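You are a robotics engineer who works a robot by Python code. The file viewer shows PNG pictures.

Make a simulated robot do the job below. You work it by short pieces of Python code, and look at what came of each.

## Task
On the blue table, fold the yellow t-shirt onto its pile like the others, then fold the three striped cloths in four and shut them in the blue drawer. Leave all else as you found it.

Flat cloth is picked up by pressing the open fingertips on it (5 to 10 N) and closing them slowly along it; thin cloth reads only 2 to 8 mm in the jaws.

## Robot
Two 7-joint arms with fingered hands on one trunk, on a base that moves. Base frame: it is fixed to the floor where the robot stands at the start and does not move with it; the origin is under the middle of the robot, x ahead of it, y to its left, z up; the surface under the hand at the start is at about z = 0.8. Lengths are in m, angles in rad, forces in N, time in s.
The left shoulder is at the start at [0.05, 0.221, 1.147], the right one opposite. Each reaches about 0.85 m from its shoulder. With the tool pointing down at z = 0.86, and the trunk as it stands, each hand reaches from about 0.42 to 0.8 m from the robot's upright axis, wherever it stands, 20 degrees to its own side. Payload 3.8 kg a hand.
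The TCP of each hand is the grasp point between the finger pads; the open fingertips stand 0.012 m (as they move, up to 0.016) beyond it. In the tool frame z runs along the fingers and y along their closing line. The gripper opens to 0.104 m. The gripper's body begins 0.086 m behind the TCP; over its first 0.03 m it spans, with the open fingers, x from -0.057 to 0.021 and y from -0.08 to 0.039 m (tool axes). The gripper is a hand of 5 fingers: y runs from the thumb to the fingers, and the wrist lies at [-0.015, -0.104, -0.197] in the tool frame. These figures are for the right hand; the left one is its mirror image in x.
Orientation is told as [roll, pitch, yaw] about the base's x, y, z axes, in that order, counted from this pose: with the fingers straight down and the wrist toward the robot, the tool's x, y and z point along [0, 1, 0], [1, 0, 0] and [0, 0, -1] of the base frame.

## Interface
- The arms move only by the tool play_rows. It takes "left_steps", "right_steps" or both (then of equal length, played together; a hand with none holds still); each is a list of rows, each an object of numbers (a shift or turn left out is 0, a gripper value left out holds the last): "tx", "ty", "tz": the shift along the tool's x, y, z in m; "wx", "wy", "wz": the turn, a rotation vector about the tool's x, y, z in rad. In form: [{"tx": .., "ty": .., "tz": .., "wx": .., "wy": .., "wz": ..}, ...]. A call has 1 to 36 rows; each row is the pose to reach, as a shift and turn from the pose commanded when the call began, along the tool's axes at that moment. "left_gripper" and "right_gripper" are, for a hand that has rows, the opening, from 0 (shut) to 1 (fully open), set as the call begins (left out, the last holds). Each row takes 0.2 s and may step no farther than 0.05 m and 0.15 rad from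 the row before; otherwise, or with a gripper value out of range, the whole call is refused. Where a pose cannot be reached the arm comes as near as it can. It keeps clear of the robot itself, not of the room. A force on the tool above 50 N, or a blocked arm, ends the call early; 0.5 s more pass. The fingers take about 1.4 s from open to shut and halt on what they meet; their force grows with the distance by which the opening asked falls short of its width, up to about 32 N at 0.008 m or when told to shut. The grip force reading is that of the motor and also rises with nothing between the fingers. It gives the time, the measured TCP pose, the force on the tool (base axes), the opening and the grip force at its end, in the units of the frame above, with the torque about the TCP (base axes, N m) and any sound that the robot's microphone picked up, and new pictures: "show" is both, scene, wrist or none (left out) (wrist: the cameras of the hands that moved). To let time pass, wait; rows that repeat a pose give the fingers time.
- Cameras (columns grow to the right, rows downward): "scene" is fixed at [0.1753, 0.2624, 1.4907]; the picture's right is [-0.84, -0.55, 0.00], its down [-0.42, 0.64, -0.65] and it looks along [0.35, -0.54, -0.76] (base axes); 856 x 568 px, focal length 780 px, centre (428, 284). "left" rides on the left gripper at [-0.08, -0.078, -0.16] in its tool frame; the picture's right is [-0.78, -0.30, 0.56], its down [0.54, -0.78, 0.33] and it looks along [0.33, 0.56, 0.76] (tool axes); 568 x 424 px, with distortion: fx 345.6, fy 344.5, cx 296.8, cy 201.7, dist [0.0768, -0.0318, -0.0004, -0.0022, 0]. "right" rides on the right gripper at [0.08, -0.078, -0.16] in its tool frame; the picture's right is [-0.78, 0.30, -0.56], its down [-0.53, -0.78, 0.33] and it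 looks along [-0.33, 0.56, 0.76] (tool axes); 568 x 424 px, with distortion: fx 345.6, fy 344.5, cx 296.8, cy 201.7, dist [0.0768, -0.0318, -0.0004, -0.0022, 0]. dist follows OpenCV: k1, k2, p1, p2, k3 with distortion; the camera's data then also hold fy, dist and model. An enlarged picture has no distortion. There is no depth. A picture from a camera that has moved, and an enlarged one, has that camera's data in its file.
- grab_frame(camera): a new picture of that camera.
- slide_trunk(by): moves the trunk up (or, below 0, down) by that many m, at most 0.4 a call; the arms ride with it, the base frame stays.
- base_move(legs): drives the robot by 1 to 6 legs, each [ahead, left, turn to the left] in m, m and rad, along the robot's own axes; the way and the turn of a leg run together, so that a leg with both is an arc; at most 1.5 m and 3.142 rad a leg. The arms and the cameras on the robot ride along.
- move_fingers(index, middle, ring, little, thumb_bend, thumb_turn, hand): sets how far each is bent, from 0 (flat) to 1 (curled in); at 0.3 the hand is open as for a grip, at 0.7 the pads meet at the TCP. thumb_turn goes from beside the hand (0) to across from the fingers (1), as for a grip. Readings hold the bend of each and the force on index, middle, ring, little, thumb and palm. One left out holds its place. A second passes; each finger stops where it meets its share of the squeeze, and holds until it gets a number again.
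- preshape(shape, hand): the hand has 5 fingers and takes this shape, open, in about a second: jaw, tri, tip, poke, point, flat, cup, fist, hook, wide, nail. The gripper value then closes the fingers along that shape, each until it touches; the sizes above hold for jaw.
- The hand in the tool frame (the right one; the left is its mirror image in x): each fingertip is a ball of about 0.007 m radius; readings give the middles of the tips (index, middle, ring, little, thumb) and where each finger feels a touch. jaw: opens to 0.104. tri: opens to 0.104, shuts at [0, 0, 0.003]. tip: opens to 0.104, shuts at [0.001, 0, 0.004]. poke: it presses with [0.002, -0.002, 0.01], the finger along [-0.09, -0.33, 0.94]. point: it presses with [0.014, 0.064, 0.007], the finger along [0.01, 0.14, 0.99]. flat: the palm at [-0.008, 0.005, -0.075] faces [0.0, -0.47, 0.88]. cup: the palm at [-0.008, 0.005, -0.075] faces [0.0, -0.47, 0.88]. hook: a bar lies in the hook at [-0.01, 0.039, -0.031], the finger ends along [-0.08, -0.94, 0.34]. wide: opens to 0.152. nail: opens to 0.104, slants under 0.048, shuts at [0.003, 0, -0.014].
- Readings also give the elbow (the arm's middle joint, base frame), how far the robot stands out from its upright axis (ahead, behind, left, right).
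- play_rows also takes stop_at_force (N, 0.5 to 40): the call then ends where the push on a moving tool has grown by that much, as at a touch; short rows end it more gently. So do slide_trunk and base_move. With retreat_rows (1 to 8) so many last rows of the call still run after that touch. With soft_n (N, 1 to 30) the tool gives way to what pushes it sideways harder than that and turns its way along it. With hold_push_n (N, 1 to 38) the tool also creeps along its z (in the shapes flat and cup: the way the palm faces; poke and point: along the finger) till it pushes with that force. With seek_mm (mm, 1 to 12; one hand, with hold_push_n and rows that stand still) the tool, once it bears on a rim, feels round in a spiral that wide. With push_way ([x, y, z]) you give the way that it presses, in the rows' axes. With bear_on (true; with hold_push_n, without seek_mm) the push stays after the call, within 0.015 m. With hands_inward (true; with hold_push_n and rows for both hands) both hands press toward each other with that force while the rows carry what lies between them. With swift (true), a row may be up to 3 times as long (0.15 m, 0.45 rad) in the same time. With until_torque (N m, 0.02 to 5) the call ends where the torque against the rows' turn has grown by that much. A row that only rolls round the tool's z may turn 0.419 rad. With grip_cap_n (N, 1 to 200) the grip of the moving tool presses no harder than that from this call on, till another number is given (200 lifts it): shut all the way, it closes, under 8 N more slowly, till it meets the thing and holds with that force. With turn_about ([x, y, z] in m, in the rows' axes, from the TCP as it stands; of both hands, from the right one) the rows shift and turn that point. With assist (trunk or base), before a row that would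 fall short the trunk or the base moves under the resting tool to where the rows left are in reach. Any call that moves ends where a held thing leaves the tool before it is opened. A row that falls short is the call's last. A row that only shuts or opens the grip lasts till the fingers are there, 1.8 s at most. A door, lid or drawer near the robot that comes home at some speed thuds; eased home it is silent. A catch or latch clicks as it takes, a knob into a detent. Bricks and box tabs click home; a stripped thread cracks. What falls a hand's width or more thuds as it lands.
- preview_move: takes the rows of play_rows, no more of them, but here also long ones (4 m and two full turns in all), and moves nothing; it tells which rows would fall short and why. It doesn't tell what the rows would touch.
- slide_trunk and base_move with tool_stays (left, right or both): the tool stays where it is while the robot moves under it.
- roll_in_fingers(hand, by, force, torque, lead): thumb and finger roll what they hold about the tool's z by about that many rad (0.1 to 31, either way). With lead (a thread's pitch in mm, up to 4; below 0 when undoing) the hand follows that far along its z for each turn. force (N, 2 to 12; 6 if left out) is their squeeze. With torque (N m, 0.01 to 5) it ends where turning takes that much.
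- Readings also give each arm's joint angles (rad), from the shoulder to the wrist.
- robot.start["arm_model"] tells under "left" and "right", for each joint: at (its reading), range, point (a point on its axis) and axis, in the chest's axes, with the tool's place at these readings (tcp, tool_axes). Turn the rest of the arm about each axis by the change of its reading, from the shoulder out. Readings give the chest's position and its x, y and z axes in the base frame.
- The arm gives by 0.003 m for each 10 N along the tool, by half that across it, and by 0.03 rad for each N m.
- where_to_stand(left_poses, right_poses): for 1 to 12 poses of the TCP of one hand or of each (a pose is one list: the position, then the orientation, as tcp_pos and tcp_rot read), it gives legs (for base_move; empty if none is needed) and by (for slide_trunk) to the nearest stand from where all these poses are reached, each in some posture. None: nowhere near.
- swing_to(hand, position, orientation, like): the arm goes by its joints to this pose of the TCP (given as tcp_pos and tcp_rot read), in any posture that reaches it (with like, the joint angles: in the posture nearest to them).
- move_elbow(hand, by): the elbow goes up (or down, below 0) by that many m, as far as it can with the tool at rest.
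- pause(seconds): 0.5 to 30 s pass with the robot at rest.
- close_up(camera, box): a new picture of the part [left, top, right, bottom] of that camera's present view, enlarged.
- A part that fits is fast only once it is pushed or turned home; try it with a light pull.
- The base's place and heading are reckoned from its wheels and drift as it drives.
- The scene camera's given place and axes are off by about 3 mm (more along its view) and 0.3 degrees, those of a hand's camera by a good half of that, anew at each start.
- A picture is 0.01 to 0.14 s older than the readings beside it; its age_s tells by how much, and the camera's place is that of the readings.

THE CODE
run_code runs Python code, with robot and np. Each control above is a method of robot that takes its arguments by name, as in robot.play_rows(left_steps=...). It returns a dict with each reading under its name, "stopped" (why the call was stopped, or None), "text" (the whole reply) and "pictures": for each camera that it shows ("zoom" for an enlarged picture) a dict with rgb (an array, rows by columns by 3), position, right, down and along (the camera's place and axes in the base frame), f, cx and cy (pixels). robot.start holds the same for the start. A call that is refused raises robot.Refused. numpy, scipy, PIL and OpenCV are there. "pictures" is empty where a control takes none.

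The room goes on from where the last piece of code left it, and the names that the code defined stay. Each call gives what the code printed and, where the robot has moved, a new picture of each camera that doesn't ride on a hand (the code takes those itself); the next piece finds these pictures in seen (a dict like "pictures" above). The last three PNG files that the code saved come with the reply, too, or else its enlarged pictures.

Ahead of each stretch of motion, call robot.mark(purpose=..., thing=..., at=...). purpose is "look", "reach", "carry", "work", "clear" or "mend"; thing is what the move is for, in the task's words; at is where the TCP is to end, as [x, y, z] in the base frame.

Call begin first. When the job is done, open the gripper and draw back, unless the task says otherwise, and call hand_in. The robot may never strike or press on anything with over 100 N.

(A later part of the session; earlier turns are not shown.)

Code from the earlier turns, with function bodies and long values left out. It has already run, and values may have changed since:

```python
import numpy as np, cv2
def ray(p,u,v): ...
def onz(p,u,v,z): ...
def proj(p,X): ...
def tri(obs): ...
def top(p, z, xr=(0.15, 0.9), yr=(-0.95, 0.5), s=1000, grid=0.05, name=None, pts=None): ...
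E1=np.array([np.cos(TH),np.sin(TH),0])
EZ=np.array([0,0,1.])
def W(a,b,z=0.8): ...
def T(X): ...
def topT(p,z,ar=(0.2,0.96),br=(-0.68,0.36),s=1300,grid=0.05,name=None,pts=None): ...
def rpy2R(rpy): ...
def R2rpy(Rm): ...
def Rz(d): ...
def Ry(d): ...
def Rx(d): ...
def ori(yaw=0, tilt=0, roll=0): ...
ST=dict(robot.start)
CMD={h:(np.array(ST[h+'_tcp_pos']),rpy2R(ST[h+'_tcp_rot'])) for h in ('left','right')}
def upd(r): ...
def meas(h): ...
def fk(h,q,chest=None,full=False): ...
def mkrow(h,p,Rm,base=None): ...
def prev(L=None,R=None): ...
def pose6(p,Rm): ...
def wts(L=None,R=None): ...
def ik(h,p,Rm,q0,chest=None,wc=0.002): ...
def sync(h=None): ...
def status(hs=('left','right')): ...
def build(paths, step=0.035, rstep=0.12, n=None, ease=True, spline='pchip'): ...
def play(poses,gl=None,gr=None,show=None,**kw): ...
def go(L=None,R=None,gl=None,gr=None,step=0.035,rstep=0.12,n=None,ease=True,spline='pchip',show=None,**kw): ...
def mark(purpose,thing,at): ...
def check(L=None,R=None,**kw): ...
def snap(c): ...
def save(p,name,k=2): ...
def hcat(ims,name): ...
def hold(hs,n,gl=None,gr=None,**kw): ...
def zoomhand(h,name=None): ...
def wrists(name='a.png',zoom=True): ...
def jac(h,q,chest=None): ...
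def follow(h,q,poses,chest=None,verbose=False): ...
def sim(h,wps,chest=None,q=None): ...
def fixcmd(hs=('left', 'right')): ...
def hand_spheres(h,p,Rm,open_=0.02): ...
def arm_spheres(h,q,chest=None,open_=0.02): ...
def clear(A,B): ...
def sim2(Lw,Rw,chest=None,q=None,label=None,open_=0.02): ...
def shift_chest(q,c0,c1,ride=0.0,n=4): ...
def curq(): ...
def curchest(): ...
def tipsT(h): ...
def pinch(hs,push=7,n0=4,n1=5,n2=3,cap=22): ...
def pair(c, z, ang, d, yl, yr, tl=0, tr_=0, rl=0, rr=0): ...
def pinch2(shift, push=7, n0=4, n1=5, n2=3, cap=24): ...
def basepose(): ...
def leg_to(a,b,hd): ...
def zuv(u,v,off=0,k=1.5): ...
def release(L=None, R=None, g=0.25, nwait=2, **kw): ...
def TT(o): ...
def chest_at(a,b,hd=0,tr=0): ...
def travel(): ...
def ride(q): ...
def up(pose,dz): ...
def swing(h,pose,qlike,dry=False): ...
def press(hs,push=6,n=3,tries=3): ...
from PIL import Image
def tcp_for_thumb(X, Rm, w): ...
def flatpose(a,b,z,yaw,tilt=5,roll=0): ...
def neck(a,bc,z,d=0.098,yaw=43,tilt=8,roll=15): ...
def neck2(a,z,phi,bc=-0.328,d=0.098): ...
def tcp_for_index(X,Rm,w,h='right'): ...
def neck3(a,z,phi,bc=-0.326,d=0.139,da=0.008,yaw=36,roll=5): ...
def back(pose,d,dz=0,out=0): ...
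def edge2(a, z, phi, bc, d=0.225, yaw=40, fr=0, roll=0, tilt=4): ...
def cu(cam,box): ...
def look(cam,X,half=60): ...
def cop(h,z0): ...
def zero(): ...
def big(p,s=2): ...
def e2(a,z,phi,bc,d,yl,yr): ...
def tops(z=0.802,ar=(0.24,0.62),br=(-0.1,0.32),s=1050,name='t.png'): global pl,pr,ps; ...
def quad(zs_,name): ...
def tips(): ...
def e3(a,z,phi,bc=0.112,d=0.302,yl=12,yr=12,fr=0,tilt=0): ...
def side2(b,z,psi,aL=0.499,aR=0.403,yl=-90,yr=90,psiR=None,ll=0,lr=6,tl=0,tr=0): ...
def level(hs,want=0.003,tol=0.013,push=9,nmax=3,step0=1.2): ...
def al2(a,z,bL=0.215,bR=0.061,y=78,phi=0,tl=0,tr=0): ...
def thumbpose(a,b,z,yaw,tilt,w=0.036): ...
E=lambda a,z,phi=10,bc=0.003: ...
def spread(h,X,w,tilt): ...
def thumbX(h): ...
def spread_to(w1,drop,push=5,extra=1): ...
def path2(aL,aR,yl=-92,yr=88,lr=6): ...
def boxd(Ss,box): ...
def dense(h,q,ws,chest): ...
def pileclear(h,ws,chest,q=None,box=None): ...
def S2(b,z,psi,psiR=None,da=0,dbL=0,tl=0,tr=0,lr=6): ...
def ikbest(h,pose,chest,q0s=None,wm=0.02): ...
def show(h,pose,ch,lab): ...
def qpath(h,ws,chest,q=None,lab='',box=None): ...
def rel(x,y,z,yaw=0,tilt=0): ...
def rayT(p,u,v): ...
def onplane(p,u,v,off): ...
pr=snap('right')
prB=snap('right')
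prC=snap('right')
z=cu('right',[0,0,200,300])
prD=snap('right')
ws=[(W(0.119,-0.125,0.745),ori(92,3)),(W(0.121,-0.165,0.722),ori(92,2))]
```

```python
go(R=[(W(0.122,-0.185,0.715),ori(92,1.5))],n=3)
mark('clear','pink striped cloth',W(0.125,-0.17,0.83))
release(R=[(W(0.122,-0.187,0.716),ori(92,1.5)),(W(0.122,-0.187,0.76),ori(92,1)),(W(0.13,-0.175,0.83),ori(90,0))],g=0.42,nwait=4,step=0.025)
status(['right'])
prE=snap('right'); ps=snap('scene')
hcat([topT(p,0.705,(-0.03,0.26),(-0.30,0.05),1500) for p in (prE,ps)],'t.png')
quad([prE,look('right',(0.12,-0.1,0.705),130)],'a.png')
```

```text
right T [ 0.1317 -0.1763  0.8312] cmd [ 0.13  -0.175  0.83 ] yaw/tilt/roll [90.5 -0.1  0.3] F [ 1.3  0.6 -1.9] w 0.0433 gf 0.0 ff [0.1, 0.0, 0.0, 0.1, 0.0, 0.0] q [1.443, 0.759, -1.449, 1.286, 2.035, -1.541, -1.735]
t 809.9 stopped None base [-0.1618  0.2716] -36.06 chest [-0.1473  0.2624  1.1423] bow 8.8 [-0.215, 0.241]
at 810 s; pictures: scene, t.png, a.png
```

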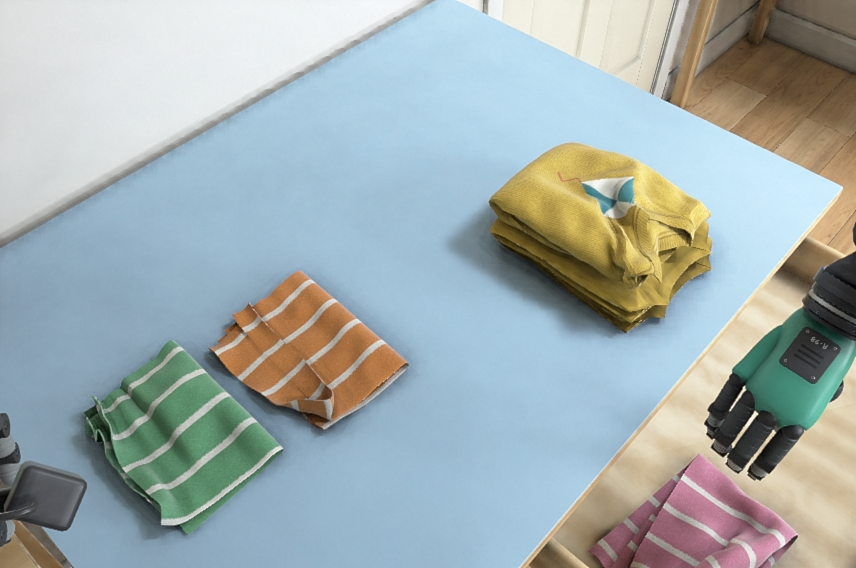

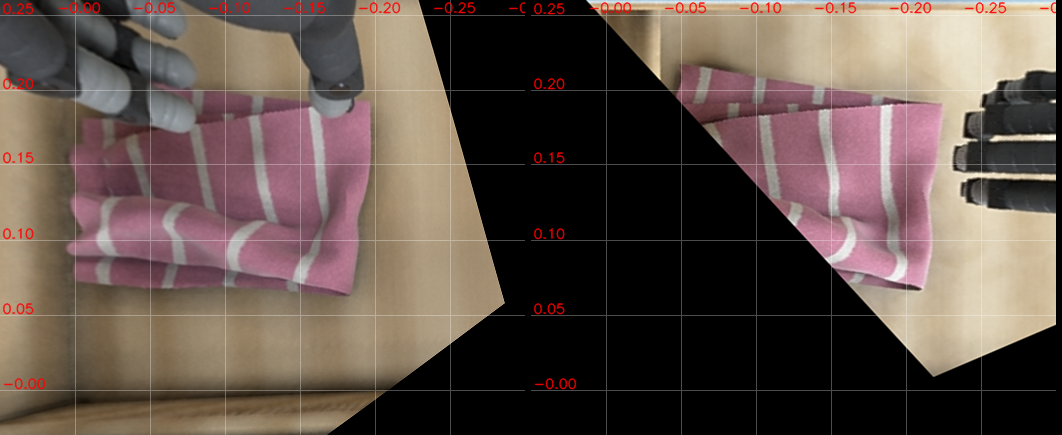

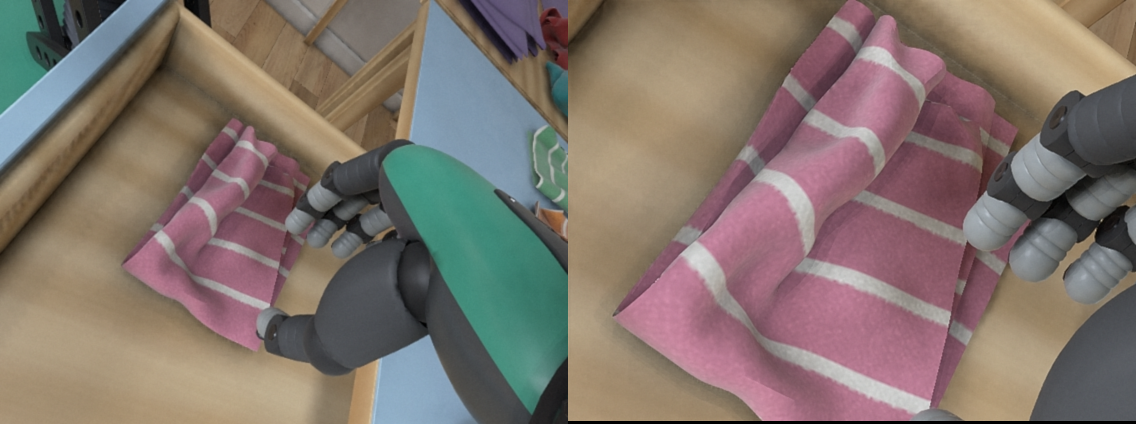

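```python
def sp2(X,w,tilt,yaw=0):
    Rm=ori(yaw,tilt,0); return (tcp_for_thumb(X,Rm,w),Rm)
ws=[(W(0.118,-0.11,0.825),ori(45,2)),sp2((0.074,-0.045,0.775),0.05,4)]
qpath('right',ws+[sp2((0.074,-0.045,0.71),0.05,4)],None); check(R=ws+[sp2((0.074,-0.045,0.71),0.05,4)],rstep=0.135)
mark('mend','pink striped cloth',ws[-1][0])
go(R=ws,gr=0.48,rstep=0.135)
status(['right'])
prF=snap('right'); ps=snap('scene')
hcat([topT(p,0.705,(-0.03,0.26),(-0.25,0.05),1500) for p in (prE,prF)],'t.png')
quad([prF,look('right',(0.13,-0.04,0.705),110)],'a.png')
```

```text
err 0.000@1 marg 0.23 j4@1 pile 0.105#7@0 table 0.128#8@2 q [ 1.08  1.04 -1.66  2.14  0.32 -0.7   0.96] elb [-0.28 -0.21  1.03]
16 rows; every row is in reach
right T [ 0.1085 -0.0461  0.7822] cmd [ 0.1067 -0.045   0.7803] yaw/tilt/roll [0. 4. 0.] F [-1.2  0.2 -1.8] w 0.049 gf 0.1 ff [0.0, 0.1, 0.0, 0.1, 0.1, 0.0] q [1.152, 1.115, -1.557, 2.286, 0.518, -0.815, 0.848]
t 813.1 stopped None base [-0.1618  0.2716] -36.06 chest [-0.1472  0.2625  1.1421] bow 8.8 [-0.215, 0.241]
at 813 s; pictures: scene, t.png, a.png
```

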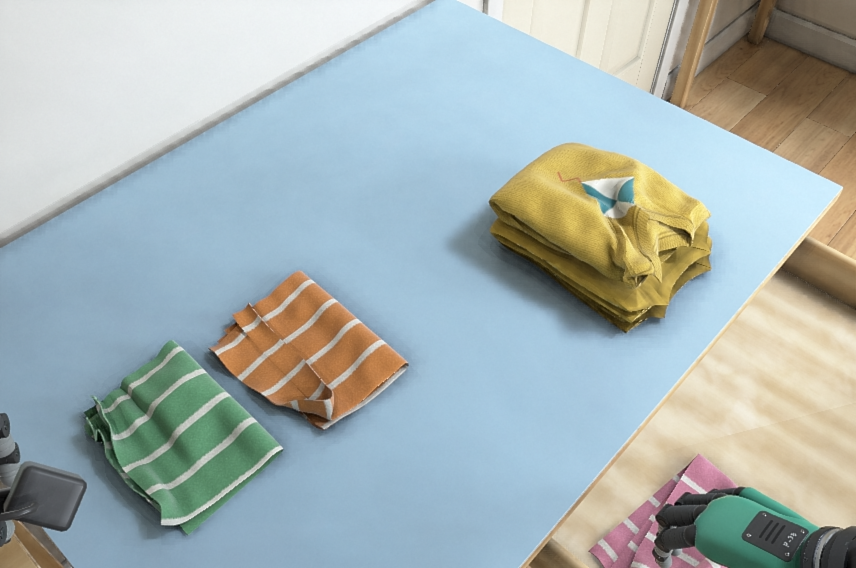

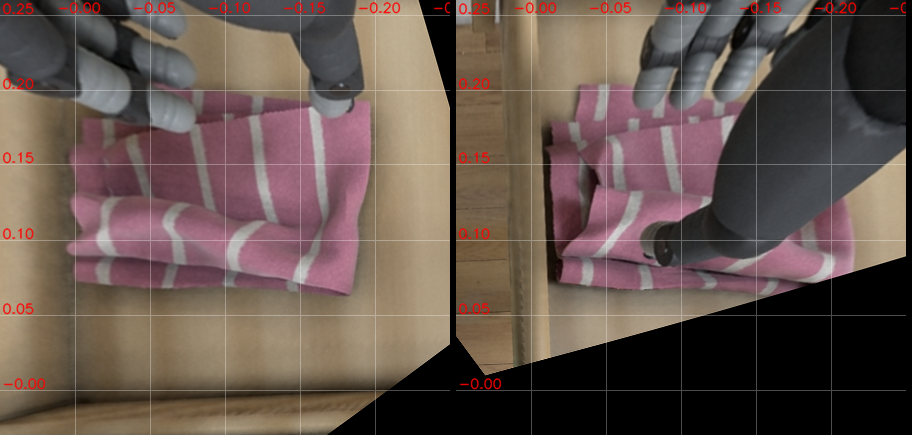

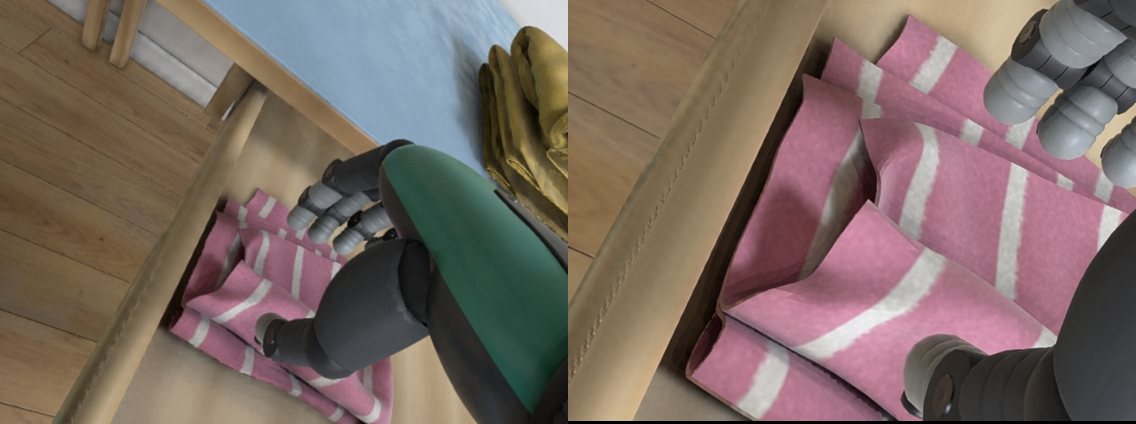

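```python
w=sp2((0.074,-0.056,0.7125),0.056,4)
go(R=[w],gr=0.54,step=0.022)
Z0=zero()
hold(['right'],6,hold_push_n=4)
status(['right']); cop('right',Z0); print(tipsT('right'))
quad([snap('right'),zoomhand('right')],'a.png')
```

```text
right T [ 0.1112 -0.0571  0.7167] cmd [ 0.1112 -0.0571  0.7167] yaw/tilt/roll [ 0.2  3.7 -0.1] F [-1.6 -0.2  4.4] w 0.0559 gf 0.1 ff [0.0, 0.1, 0.0, 0.0, 0.0, 0.0] q [1.033, 1.047, -1.578, 2.112, 0.389, -0.693, 0.864]
t 815.9 stopped None base [-0.1618  0.2716] -36.06 chest [-0.1476  0.2629  1.1421] bow 8.8 [-0.215, 0.241]
right Fz 5.7 cop x,y -0.0011 -0.0415 touch [None, None, None, None, [0.0024, -0.0155, 0.0125]] tips [[0.0063, 0.0349, 0.0043], [-0.0114, 0.0346, 0.0041], [0.0, -0.0364, 0.0027]]
[[ 0.1463 -0.0508  0.7147]
 [ 0.146  -0.0685  0.7149]
 [ 0.1465 -0.0852  0.719 ]
 [ 0.1471 -0.099   0.7313]
 [ 0.0751 -0.0572  0.7116]]
at 816 s; pictures: scene, a.png
```

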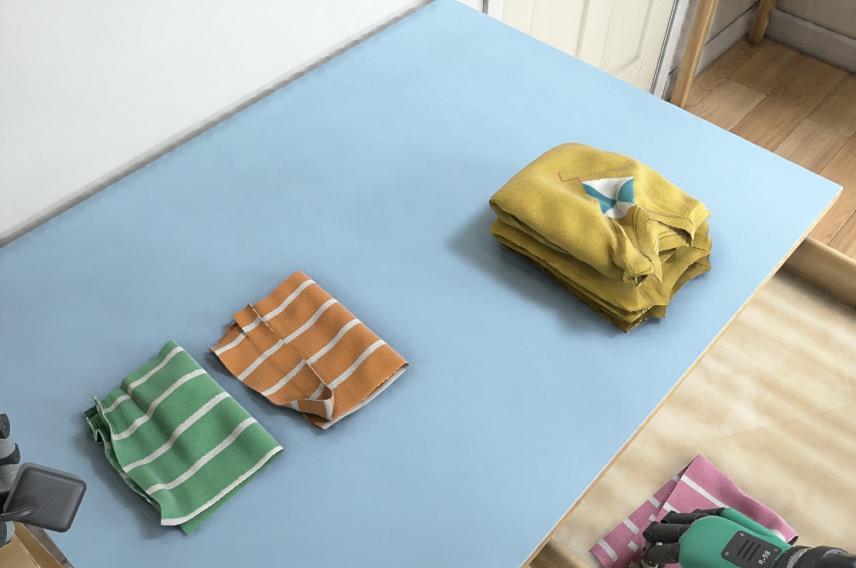

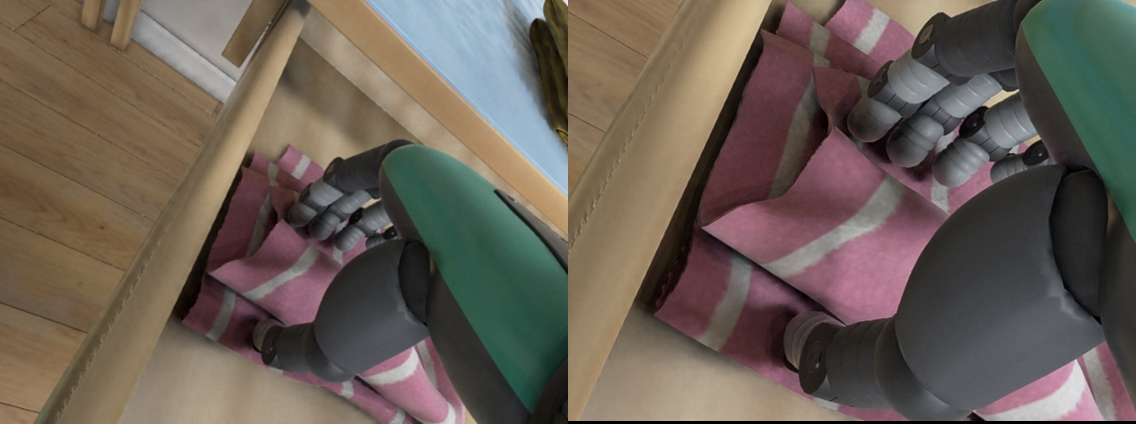

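```python
X=thumbX('right')
ps_=[sp2(X,w_,np.degrees(np.arcsin(0.0042/(w_+0.015)))) for w_ in (0.070,0.084,0.092,0.092)]
play({'right':ps_},None,0.092/0.104,hold_push_n=4)
status(['right']); tips()
quad([snap('right'),zoomhand('right')],'a.png')
```

```text
right T [ 0.1287 -0.0569  0.7172] cmd [ 0.1287 -0.0569  0.7172] yaw/tilt/roll [0.2 2.2 0.1] F [-4.6  0.   8. ] w 0.0882 gf 8.5 ff [0.1, 0.0, 0.1, 0.0, 0.1, 0.1] q [1.072, 0.981, -1.578, 2.054, 0.473, -0.724, 0.82]
t 817.2 stopped None base [-0.1619  0.2716] -36.06 chest [-0.1484  0.2631  1.1423] bow 8.7 [-0.215, 0.241]
left [[-0.006, 0.018, 0.0034], [0.0114, 0.0185, 0.0044], [0.0003, -0.018, 0.0028]]
right [[0.0054, 0.0388, 0.0055], [-0.0112, 0.044, 0.0039], [0.0003, -0.0442, 0.0048]]
at 818 s; pictures: scene, a.png
```

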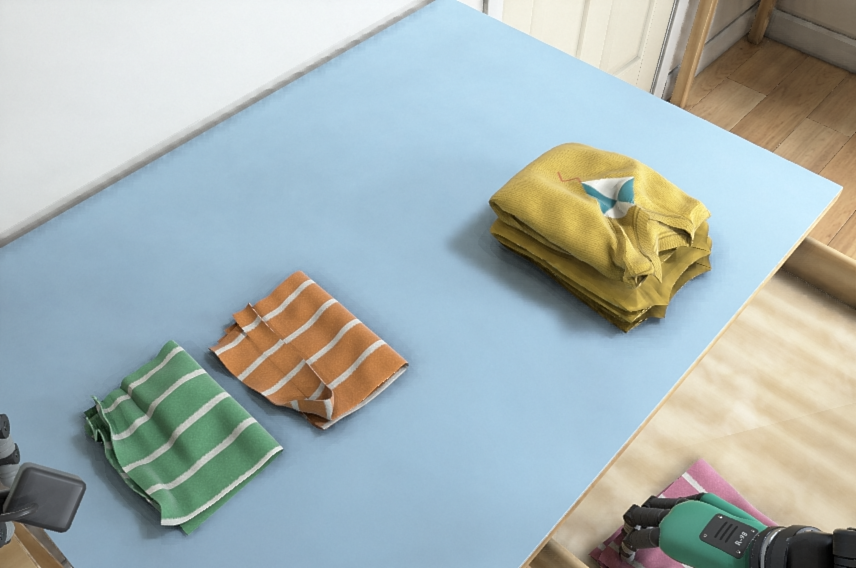

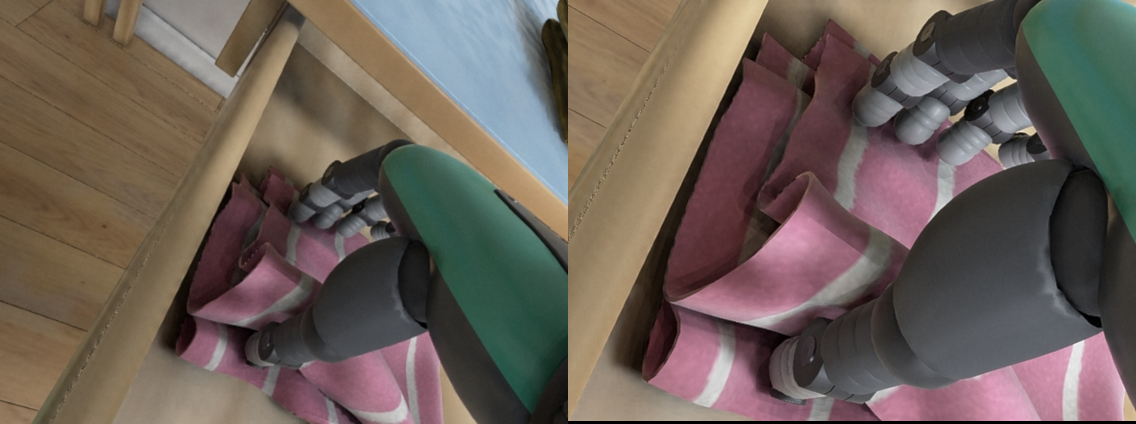

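```python
p,Rm=CMD['right']
go(R=[(p+EZ*0.02+E1*0.002,ori(0,2)),(p+EZ*0.075-E1*0.005,ori(5,2))],gr=0.72,step=0.022)
status(['right'])
prG=snap('right'); ps=snap('scene')
hcat([topT(p,0.71,(-0.03,0.26),(-0.25,0.05),1500) for p in (prG,ps)],'t.png')
quad([prG,look('right',(0.13,-0.05,0.71),120)],'a.png')
```

```text
>> stopped in row 3 (right hand) : the held thing left the tool; the commanded pose is now the measured one
STOPPED stopped in row 3 (right hand): the held thing left the tool; the commanded pose is now the measured one
right T [ 0.1308 -0.0574  0.7321] cmd [ 0.1308 -0.0574  0.7321] yaw/tilt/roll [ 0.3  2.2 -0.1] F [-1.6  0.2 -1.9] w 0.0752 gf 0.1 ff [0.2, 0.1, 0.0, 0.1, 0.1, 0.0] q [1.086, 0.995, -1.555, 2.091, 0.506, -0.757, 0.801]
t 818.7 stopped stopped in row 3 (right hand): the held thing left the tool; the commanded pose is now the measured one base [-0.1618  0.2716] -36.06 chest [-0.1467  0.262   1.1419] bow 8.8 [-0.215, 0.241]
at 819 s; pictures: scene, t.png, a.png
```

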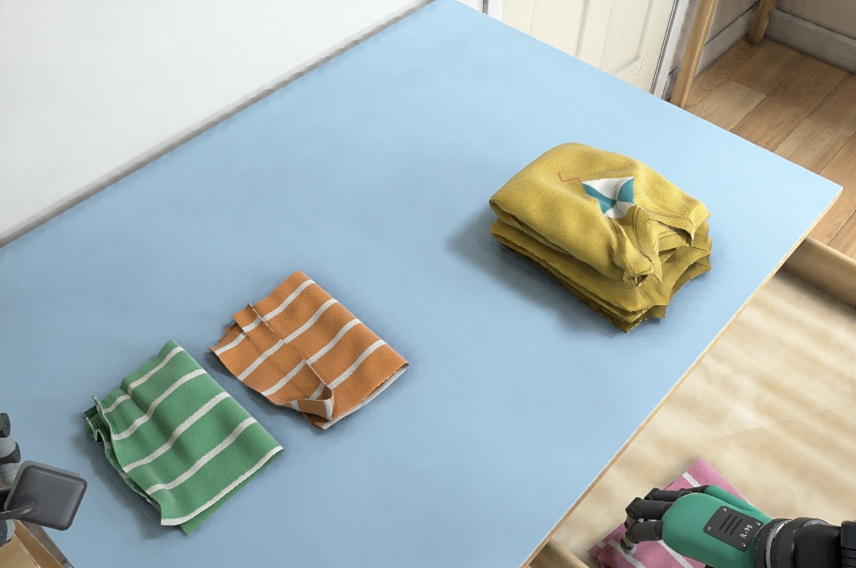

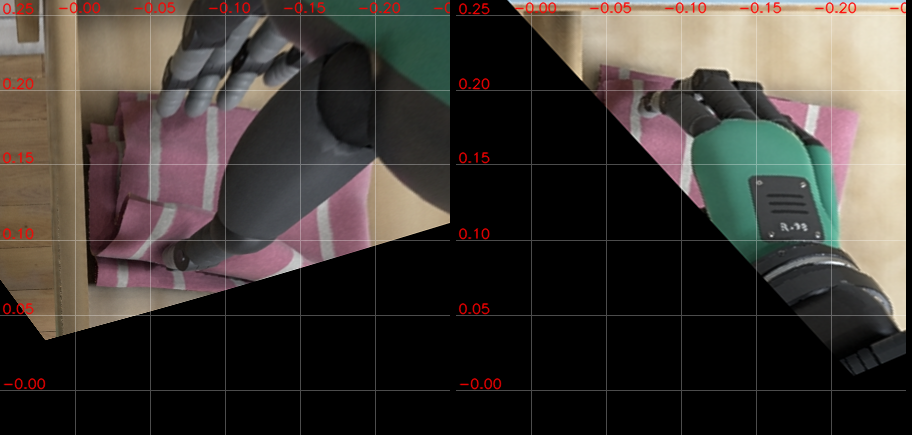

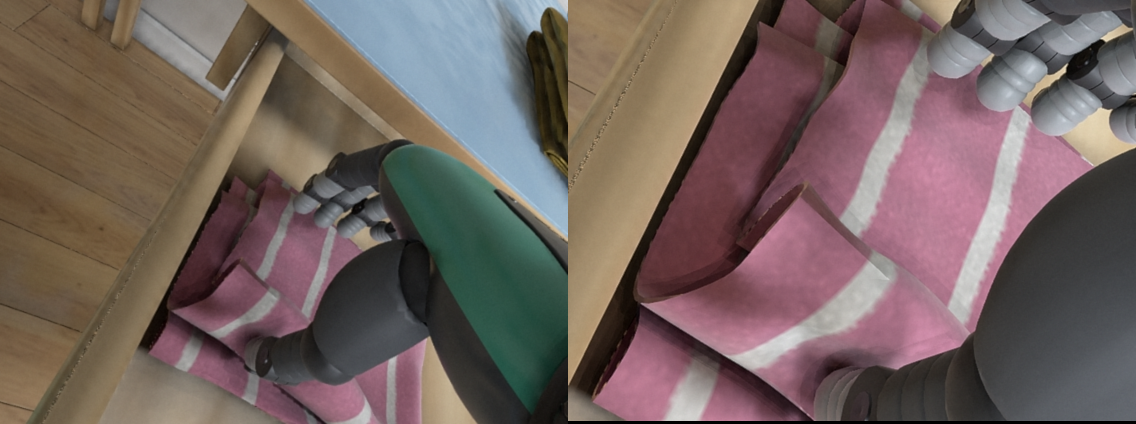

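```python
pk_o=(W(0.535,0.003,0.812),ori(90)); pk_g=(W(0.555,0.163,0.812),ori(89))
carry=lambda b1,tl: [(W(0.52,0.01,0.95),ori(90)),(W(0.32,-0.06,0.96),ori(91)),(W(0.15,-0.2,0.93),ori(92)),(W(0.125,b1+0.12,0.83),ori(92,tl/2)),(W(0.13,b1,0.715),ori(92,tl))]
for st in ((-0.045,0.262,-11),(-0.045,0.255,-6),(-0.055,0.262,-15)):
  for tr in (-0.06,-0.1):
    ch=chest_at(*st,tr)
    print(st,tr,show('right',pk_o,ch,'or'),show('right',pk_g,ch,'gr'),' | '.join(show('right',p,ch,str(i)) for i,p in enumerate(carry(-0.465,-12))))
```

```text
(-0.045, 0.262, -11) -0.06 or: e0.000 m0.51j6 ez1.01 gr: e0.000 m0.55j4 ez1.01 0: e0.000 m0.40j6 ez1.08 | 1: e0.000 m0.44j6 ez1.07 | 2: e0.000 m0.04j6 ez1.01 | 3: e0.000 m0.08j6 ez1.02 | 4: e0.000 m0.34j6 ez1.02
(-0.045, 0.262, -11) -0.1 or: e0.000 m0.50j6 ez0.98 gr: e0.000 m0.63j6 ez0.98 0: e0.000 m0.36j6 ez1.05 | 1: e0.000 m0.37j6 ez1.04 | 2: e0.000 m0.00j6 ez0.99 | 3: e0.000 m0.00j6 ez0.99 | 4: e0.000 m0.35j6 ez1.01
(-0.045, 0.255, -6) -0.06 or: e0.000 m0.55j6 ez1.01 gr: e0.000 m0.68j6 ez1.00 0: e0.000 m0.43j6 ez1.07 | 1: e0.000 m0.46j6 ez1.07 | 2: e0.000 m0.00j6 ez1.00 | 3: e0.000 m0.04j6 ez1.01 | 4: e0.000 m0.38j7 ez1.06
(-0.045, 0.255, -6) -0.1 or: e0.000 m0.53j6 ez0.98 gr: e0.000 m0.63j6 ez0.96 0: e0.000 m0.39j6 ez1.05 | 1: e0.000 m0.38j6 ez1.04 | 2: e0.000 m0.00j6 ez1.00 | 3: e0.000 m0.00j6 ez0.99 | 4: e0.000 m0.22j6 ez0.98
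(-0.055, 0.262, -15) -0.06 or: e0.000 m0.28j4 ez1.02 gr: e0.000 m0.20j4 ez1.03 0: e0.000 m0.36j6 ez1.08 | 1: e0.000 m0.44j6 ez1.07 | 2: e0.000 m0.11j6 ez1.03 | 3: e0.000 m0.14j6 ez1.03 | 4: e0.000 m0.34j6 ez1.02
(-0.055, 0.262, -15) -0.1 or: e0.000 m0.46j6 ez0.99 gr: e0.000 m0.46j4 ez0.99 0: e0.000 m0.32j6 ez1.06 | 1: e0.000 m0.37j6 ez1.04 | 2: e0.000 m0.28j6 ez1.10 | 3: e0.000 m0.03j6 ez0.99 | 4: e0.000 m0.31j6 ez1.00
at 819 s; pictures: none, as the robot has not moved
```

```python
mark('reach','orange striped cloth',W(0.53,0.0,0.875))
ws=[(W(0.128,-0.058,0.80),ori(6,2)),(W(0.165,-0.075,0.89),ori(32,2))]
qpath('right',ws,None)
go(R=ws,gr=0.23,step=0.035)
prH=snap('right'); ps=snap('scene')
hcat([topT(p,0.71,(-0.03,0.26),(-0.25,0.05),1500) for p in (prH,ps)],'z.png')
upd(robot.base_move(legs=[leg_to(-0.047,0.261,-11)])); sync()
upd(robot.slide_trunk(by=-0.055,tool_stays='both')); sync()
status(); print(T(ST['right_elbow']))
hov=(W(0.525,-0.005,0.875),ori(88,0,-2))
qpath('right',[hov,pk_o],None); check(R=[hov,pk_o])
```

```text
err 0.000@1 marg 0.31 j4@0 pile 0.115#4@1 table 0.14#8@0 q [ 1.55  1.01 -1.53  1.99  1.62 -0.85 -0.28] elb [-0.24 -0.23  1.11]
left T [0.4745 0.5876 1.021 ] cmd [0.4745 0.5876 1.021 ] yaw/tilt/roll [-2.8  5.1 -0. ] F [-0.1 -0.5  1. ] w 0.022 gf 0.1 ff [0.0, 0.0, 0.0, 0.0, 0.0, 0.0] q [0.454, 1.038, 0.546, 2.169, 1.073, -1.831, 0.363]
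right T [0.3973 0.0842 0.8897] cmd [0.3973 0.0842 0.8897] yaw/tilt/roll [56.9  2.1  0.2] F [-0.2  0.2 -2. ] w 0.0228 gf 0.2 ff [0.0, 0.0, 0.0, 0.1, 0.0, 0.0] q [1.62, 1.052, -1.346, 2.086, 1.655, -1.002, -0.197]
t 825.4 stopped None base [-0.0451  0.2629] -11.31 chest [-0.0078  0.2535  1.0832] bow 13.1 [-0.16, 0.296]
[ 0.1071 -0.2385  1.051 ]
 err 0.000@1 marg 0.56 j6@0 pile 0.093#10@1 table 0.087#8@1 q [ 1.58  0.51 -1.35  0.93  1.99 -1.43 -1.42] elb [ 0.22 -0.14  1.02]
8 rows; every row is in reach
at 825 s; pictures: scene, z.png
```

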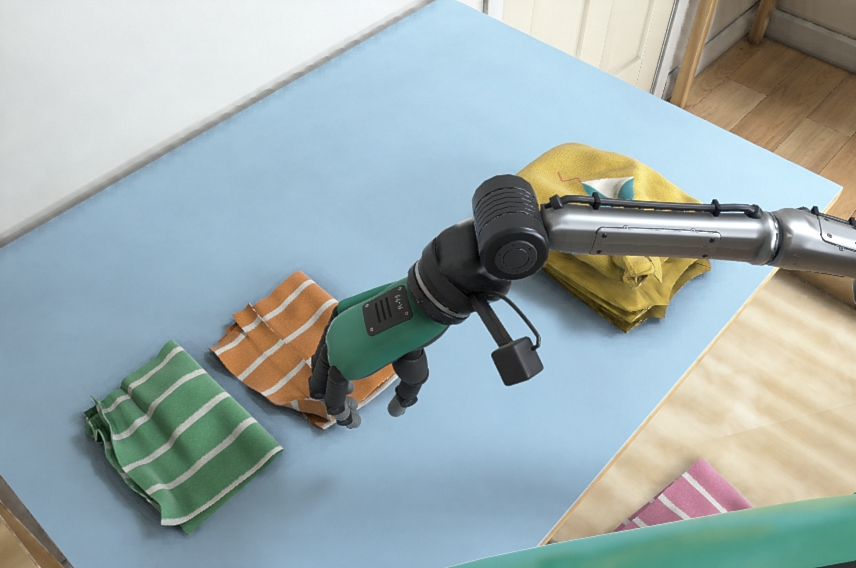

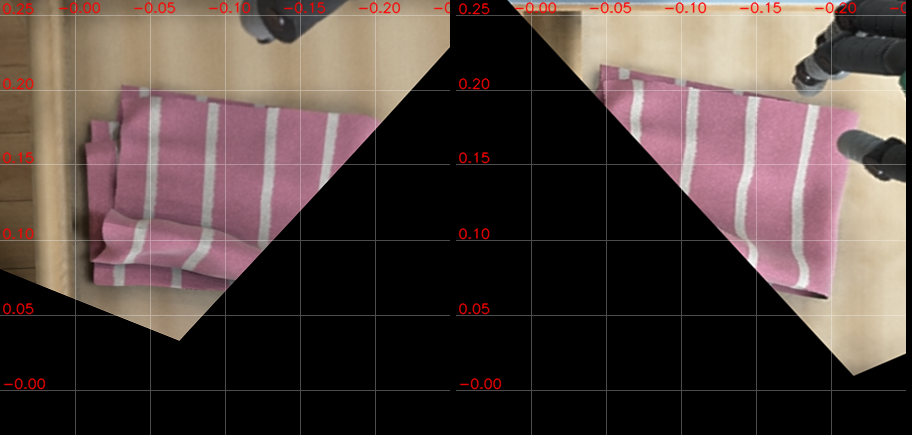

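```python
go(R=[hov],step=0.035)
status(['right'])
pr=snap('right'); ps=snap('scene')
hcat([topT(p,0.807,(0.42,0.68),(-0.08,0.30),1500) for p in (pr,ps)],'t.png')
quad([pr,look('right',(0.52,0.0,0.807),130)],'a.png')
```

```text
right T [ 0.5247 -0.0046  0.874 ] cmd [ 0.525 -0.005  0.875] yaw/tilt/roll [87.9  0.3 -2. ] F [ 0.3  0.7 -1.6] w 0.0228 gf 0.1 ff [0.0, 0.0, 0.0, 0.0, 0.0, 0.1] q [1.635, 0.628, -1.281, 1.11, 1.977, -1.457, -1.29]
t 827.2 stopped None base [-0.0451  0.2629] -11.31 chest [-0.007   0.2533  1.0832] bow 13.1 [-0.16, 0.296]
at 827 s; pictures: scene, t.png, a.png
```

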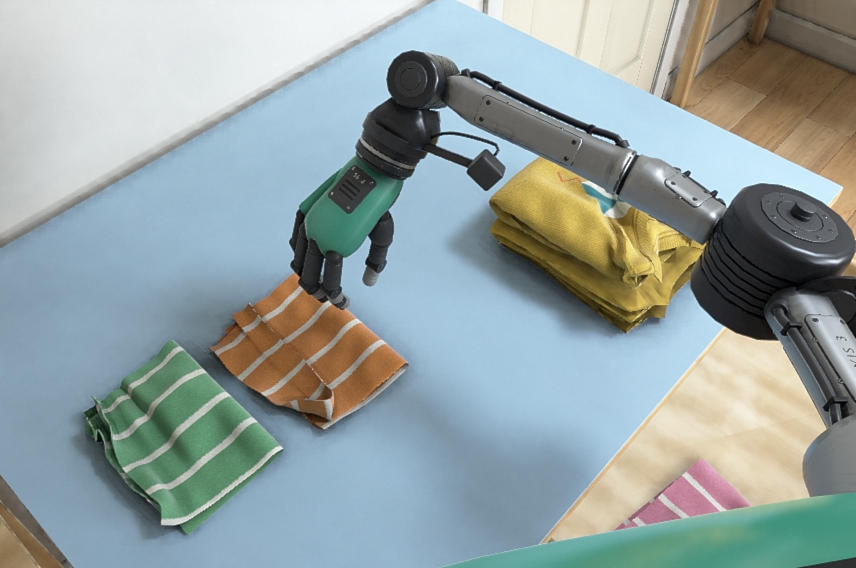

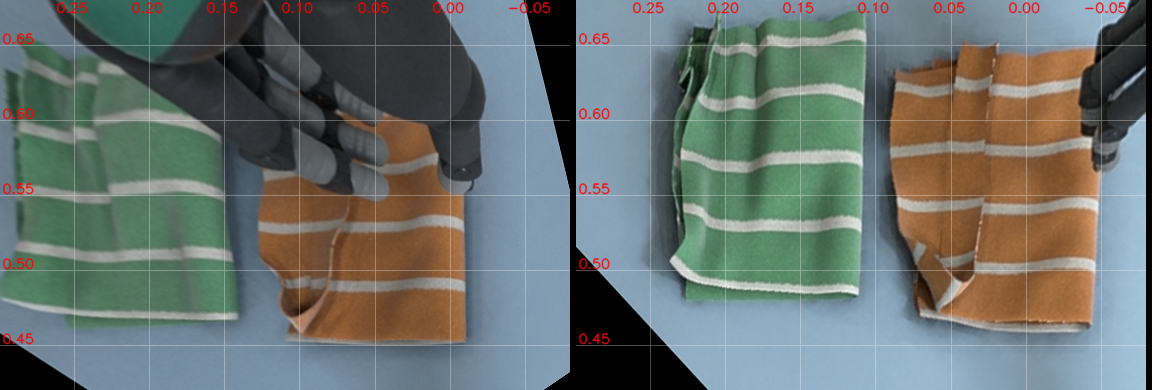

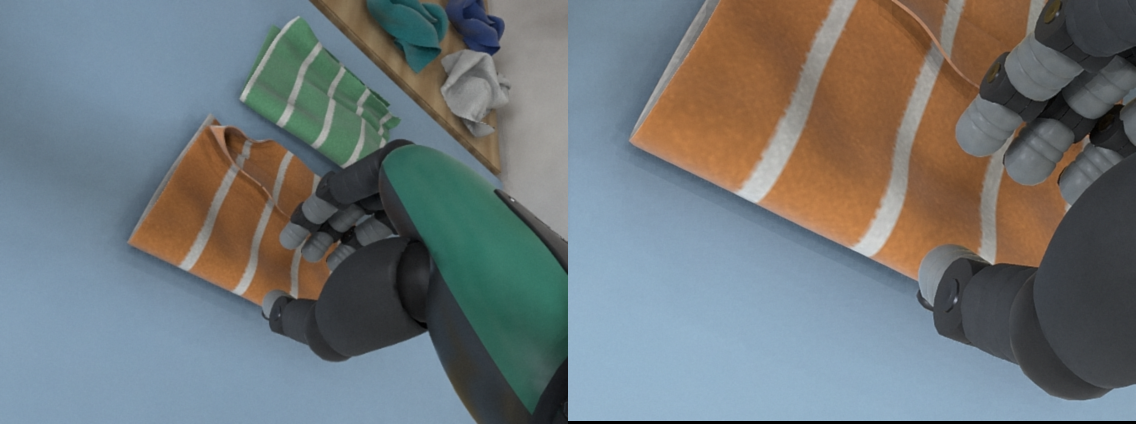

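```python
w=(W(0.538,0.0,0.819),ori(90,2.8,-3))
mark('reach','orange striped cloth',w[0])
go(R=[w],step=0.022)
Z0=zero(); hs=['right']
hold(hs,5,hold_push_n=9)
print(level(hs,want=0.0,tol=0.013,step0=1.1))
status(hs)
z1=zoomhand('right')
quad([snap('right'),z1],'a.png')
```

```text
right Fz 10.9 cop x,y 0.0038 -0.0059 touch [None, None, None, None, [0.0034, -0.0236, 0.0116]] tips [[0.006, 0.0181, 0.003], [-0.0107, 0.0181, 0.0027], [0.0003, -0.02, 0.0032]]
{'right': np.float64(-0.005902357353399091)}
right T [0.5389 0.0005 0.8102] cmd [0.5389 0.0005 0.8102] yaw/tilt/roll [89.9  2.7 -3.1] F [ 0.3 -0.9  8.8] w 0.027 gf 0.0 ff [0.0, 0.0, 0.0, 0.0, 4.8, 0.0] q [1.525, 0.543, -1.258, 0.956, 1.962, -1.41, -1.461]
t 830.0 stopped None base [-0.0451  0.2629] -11.31 chest [-0.0082  0.2537  1.0835] bow 13.1 [-0.16, 0.296]
at 830 s; pictures: scene, a.png
```

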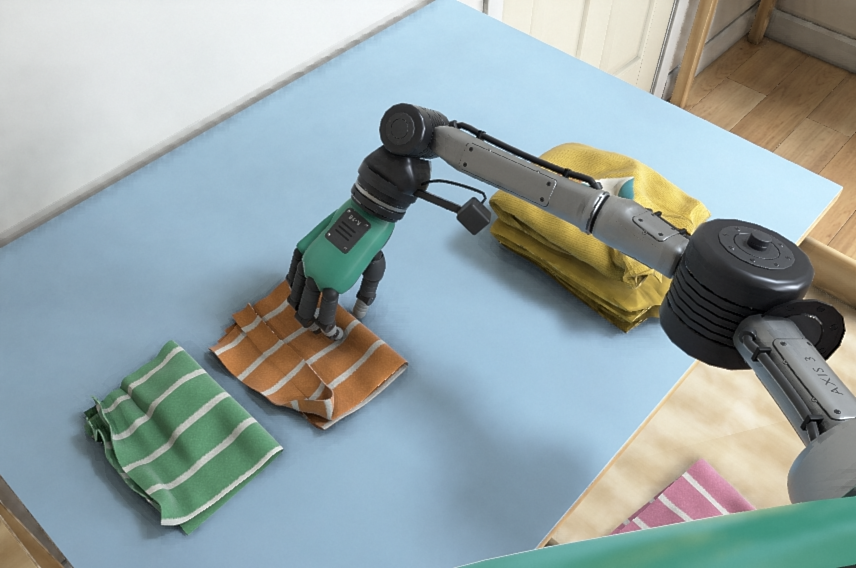

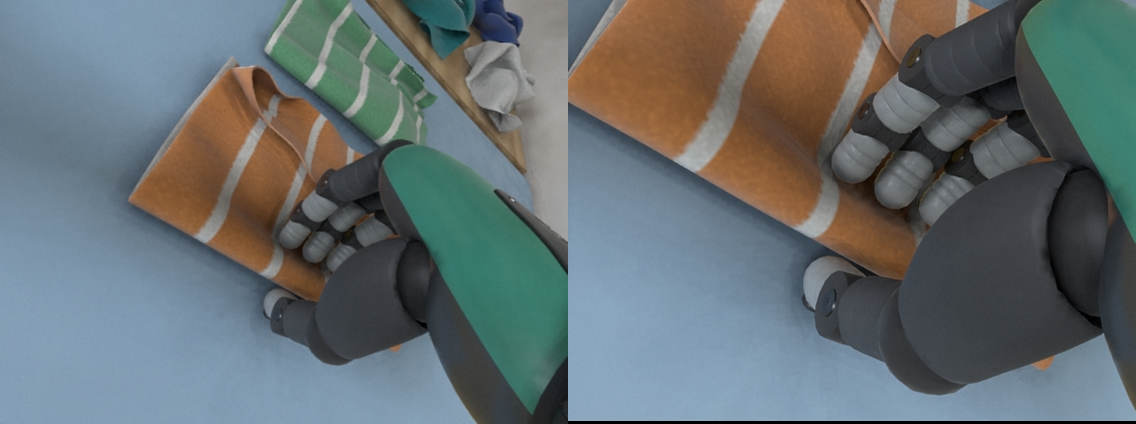

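```python
mark('carry','orange striped cloth',W(0.13,-0.465,0.72))
pinch2({'right':-0.003},push=9,n0=0,n1=4,cap=22)
tips()
quad([snap('right'),zoomhand('right')],'a.png')
```

```text
widths [0.0034]
right T [ 0.5393 -0.0011  0.8115] cmd [ 0.5393 -0.0011  0.8115] yaw/tilt/roll [89.9  2.9 -3.3] F [0.9 0.9 8.3] w 0.0 gf 21.9 ff [0.1, 0.1, 0.0, 0.0, 0.0, 0.0] q [1.524, 0.545, -1.253, 0.951, 1.965, -1.414, -1.468]
t 832.5 stopped None base [-0.0451  0.2629] -11.31 chest [-0.0082  0.254   1.0835] bow 13.1 [-0.16, 0.296]
left [[-0.006, 0.018, 0.0034], [0.0114, 0.0185, 0.0044], [0.0003, -0.018, 0.0028]]
right [[0.0085, 0.0058, 0.0031], [-0.0112, 0.0059, 0.0032], [-0.0025, -0.0085, 0.0029]]
at 832 s; pictures: scene, a.png
```

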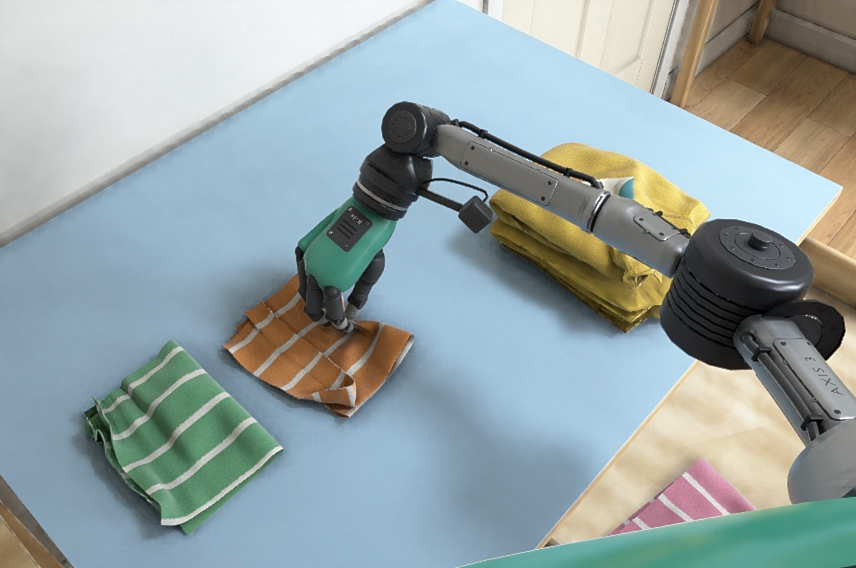

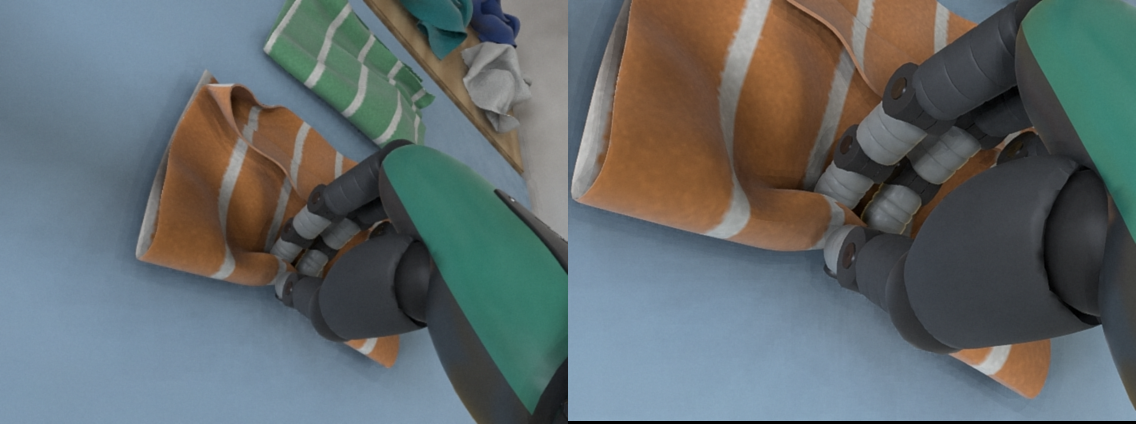

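```python
ws=[(W(0.535,0.003,0.87),ori(90,1,-2)),(W(0.515,0.0,0.935),ori(90,-2,-1)),(W(0.45,-0.02,0.955),ori(88,-5))]
rest=[(W(0.30,-0.06,0.955),ori(80,-8)),(W(0.15,-0.17,0.93),ori(78,-13)),(W(0.125,-0.29,0.87),ori(88,-14)),(W(0.128,-0.37,0.79),ori(92,-12)),(W(0.132,-0.465,0.725),ori(92,-10))]
qpath('right',ws+rest,None); check(R=ws+rest,step=0.03)
go(R=ws,step=0.024)
status(['right']); tips()
quad([snap('right'),zoomhand('right'),look('scene',(0.45,-0.05,0.89),130),look('left',(0.45,-0.02,0.89),90)],'a.png')
```

```text
err 0.000@7 marg 0.24 j4@4 pile 0.087#2@4 table 0.054#8@7 q [ 1.45  1.42 -1.75  0.72  2.19 -1.61 -2.62] elb [-0.   -0.26  1.05]
32 rows; every row is in reach
right T [ 0.4508 -0.0196  0.9555] cmd [ 0.45  -0.02   0.955] yaw/tilt/roll [88.3 -5.   0.4] F [-0.   0.7 -2.1] w 0.0 gf 22.0 ff [0.1, 0.1, 0.0, 0.0, 0.1, 0.1] q [1.742, 0.831, -1.23, 1.456, 1.997, -1.599, -1.044]
t 835.0 stopped None base [-0.045   0.2629] -11.31 chest [-0.0066  0.2532  1.0823] bow 13.2 [-0.16, 0.296]
left [[-0.006, 0.018, 0.0034], [0.0114, 0.0185, 0.0044], [0.0003, -0.018, 0.0028]]
right [[0.0081, 0.0047, 0.003], [-0.0111, 0.0065, 0.005], [-0.0027, -0.008, 0.0035]]
at 835 s; pictures: scene, a.png
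```

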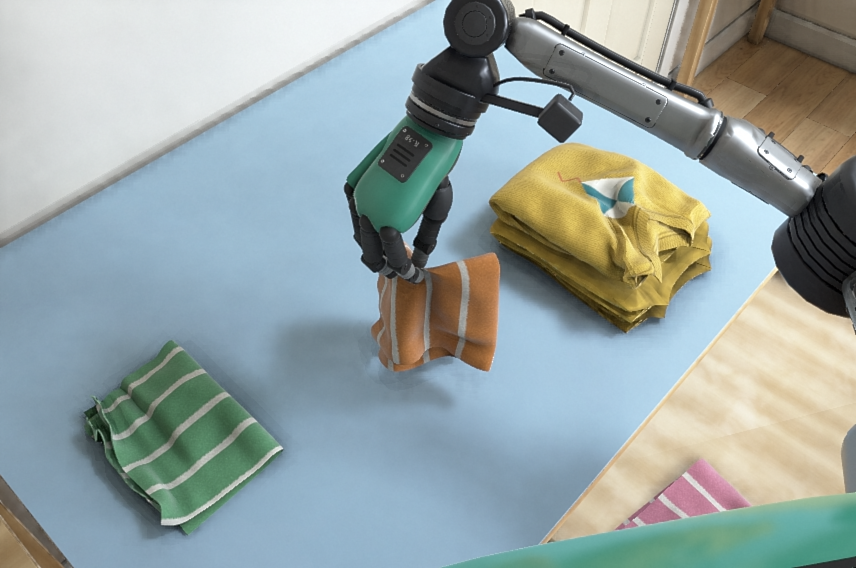

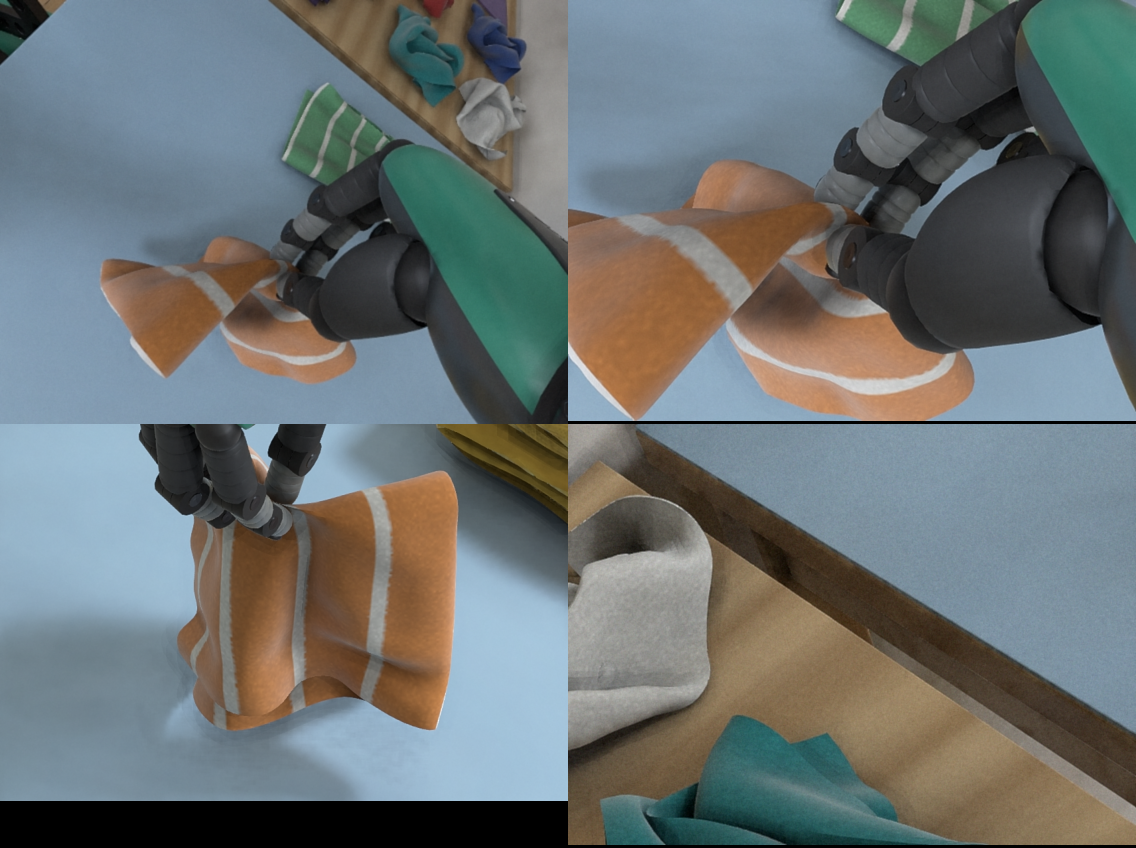

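```python
rest=[(W(0.32,-0.05,0.955),ori(82,-8)),(W(0.19,-0.11,0.94),ori(78,-13)),(W(0.128,-0.19,0.885),ori(86,-14)),(W(0.124,-0.25,0.815),ori(92,-12)),(W(0.126,-0.33,0.765),ori(92,-9)),(W(0.13,-0.42,0.737),ori(92,-7))]
qpath('right',rest+[(W(0.132,-0.465,0.718),ori(92,-6))],None); check(R=rest+[(W(0.132,-0.465,0.718),ori(92,-6))],step=0.03)
```

```text
err 0.000@6 marg 0.17 j4@1 pile 0.092#7@5 table 0.05#8@6 q [ 1.43  1.29 -1.83  0.47  2.32 -1.71 -2.73] elb [ 0.03 -0.26  1.03]
26 rows; every row is in reach
at 835 s; pictures: scene
```

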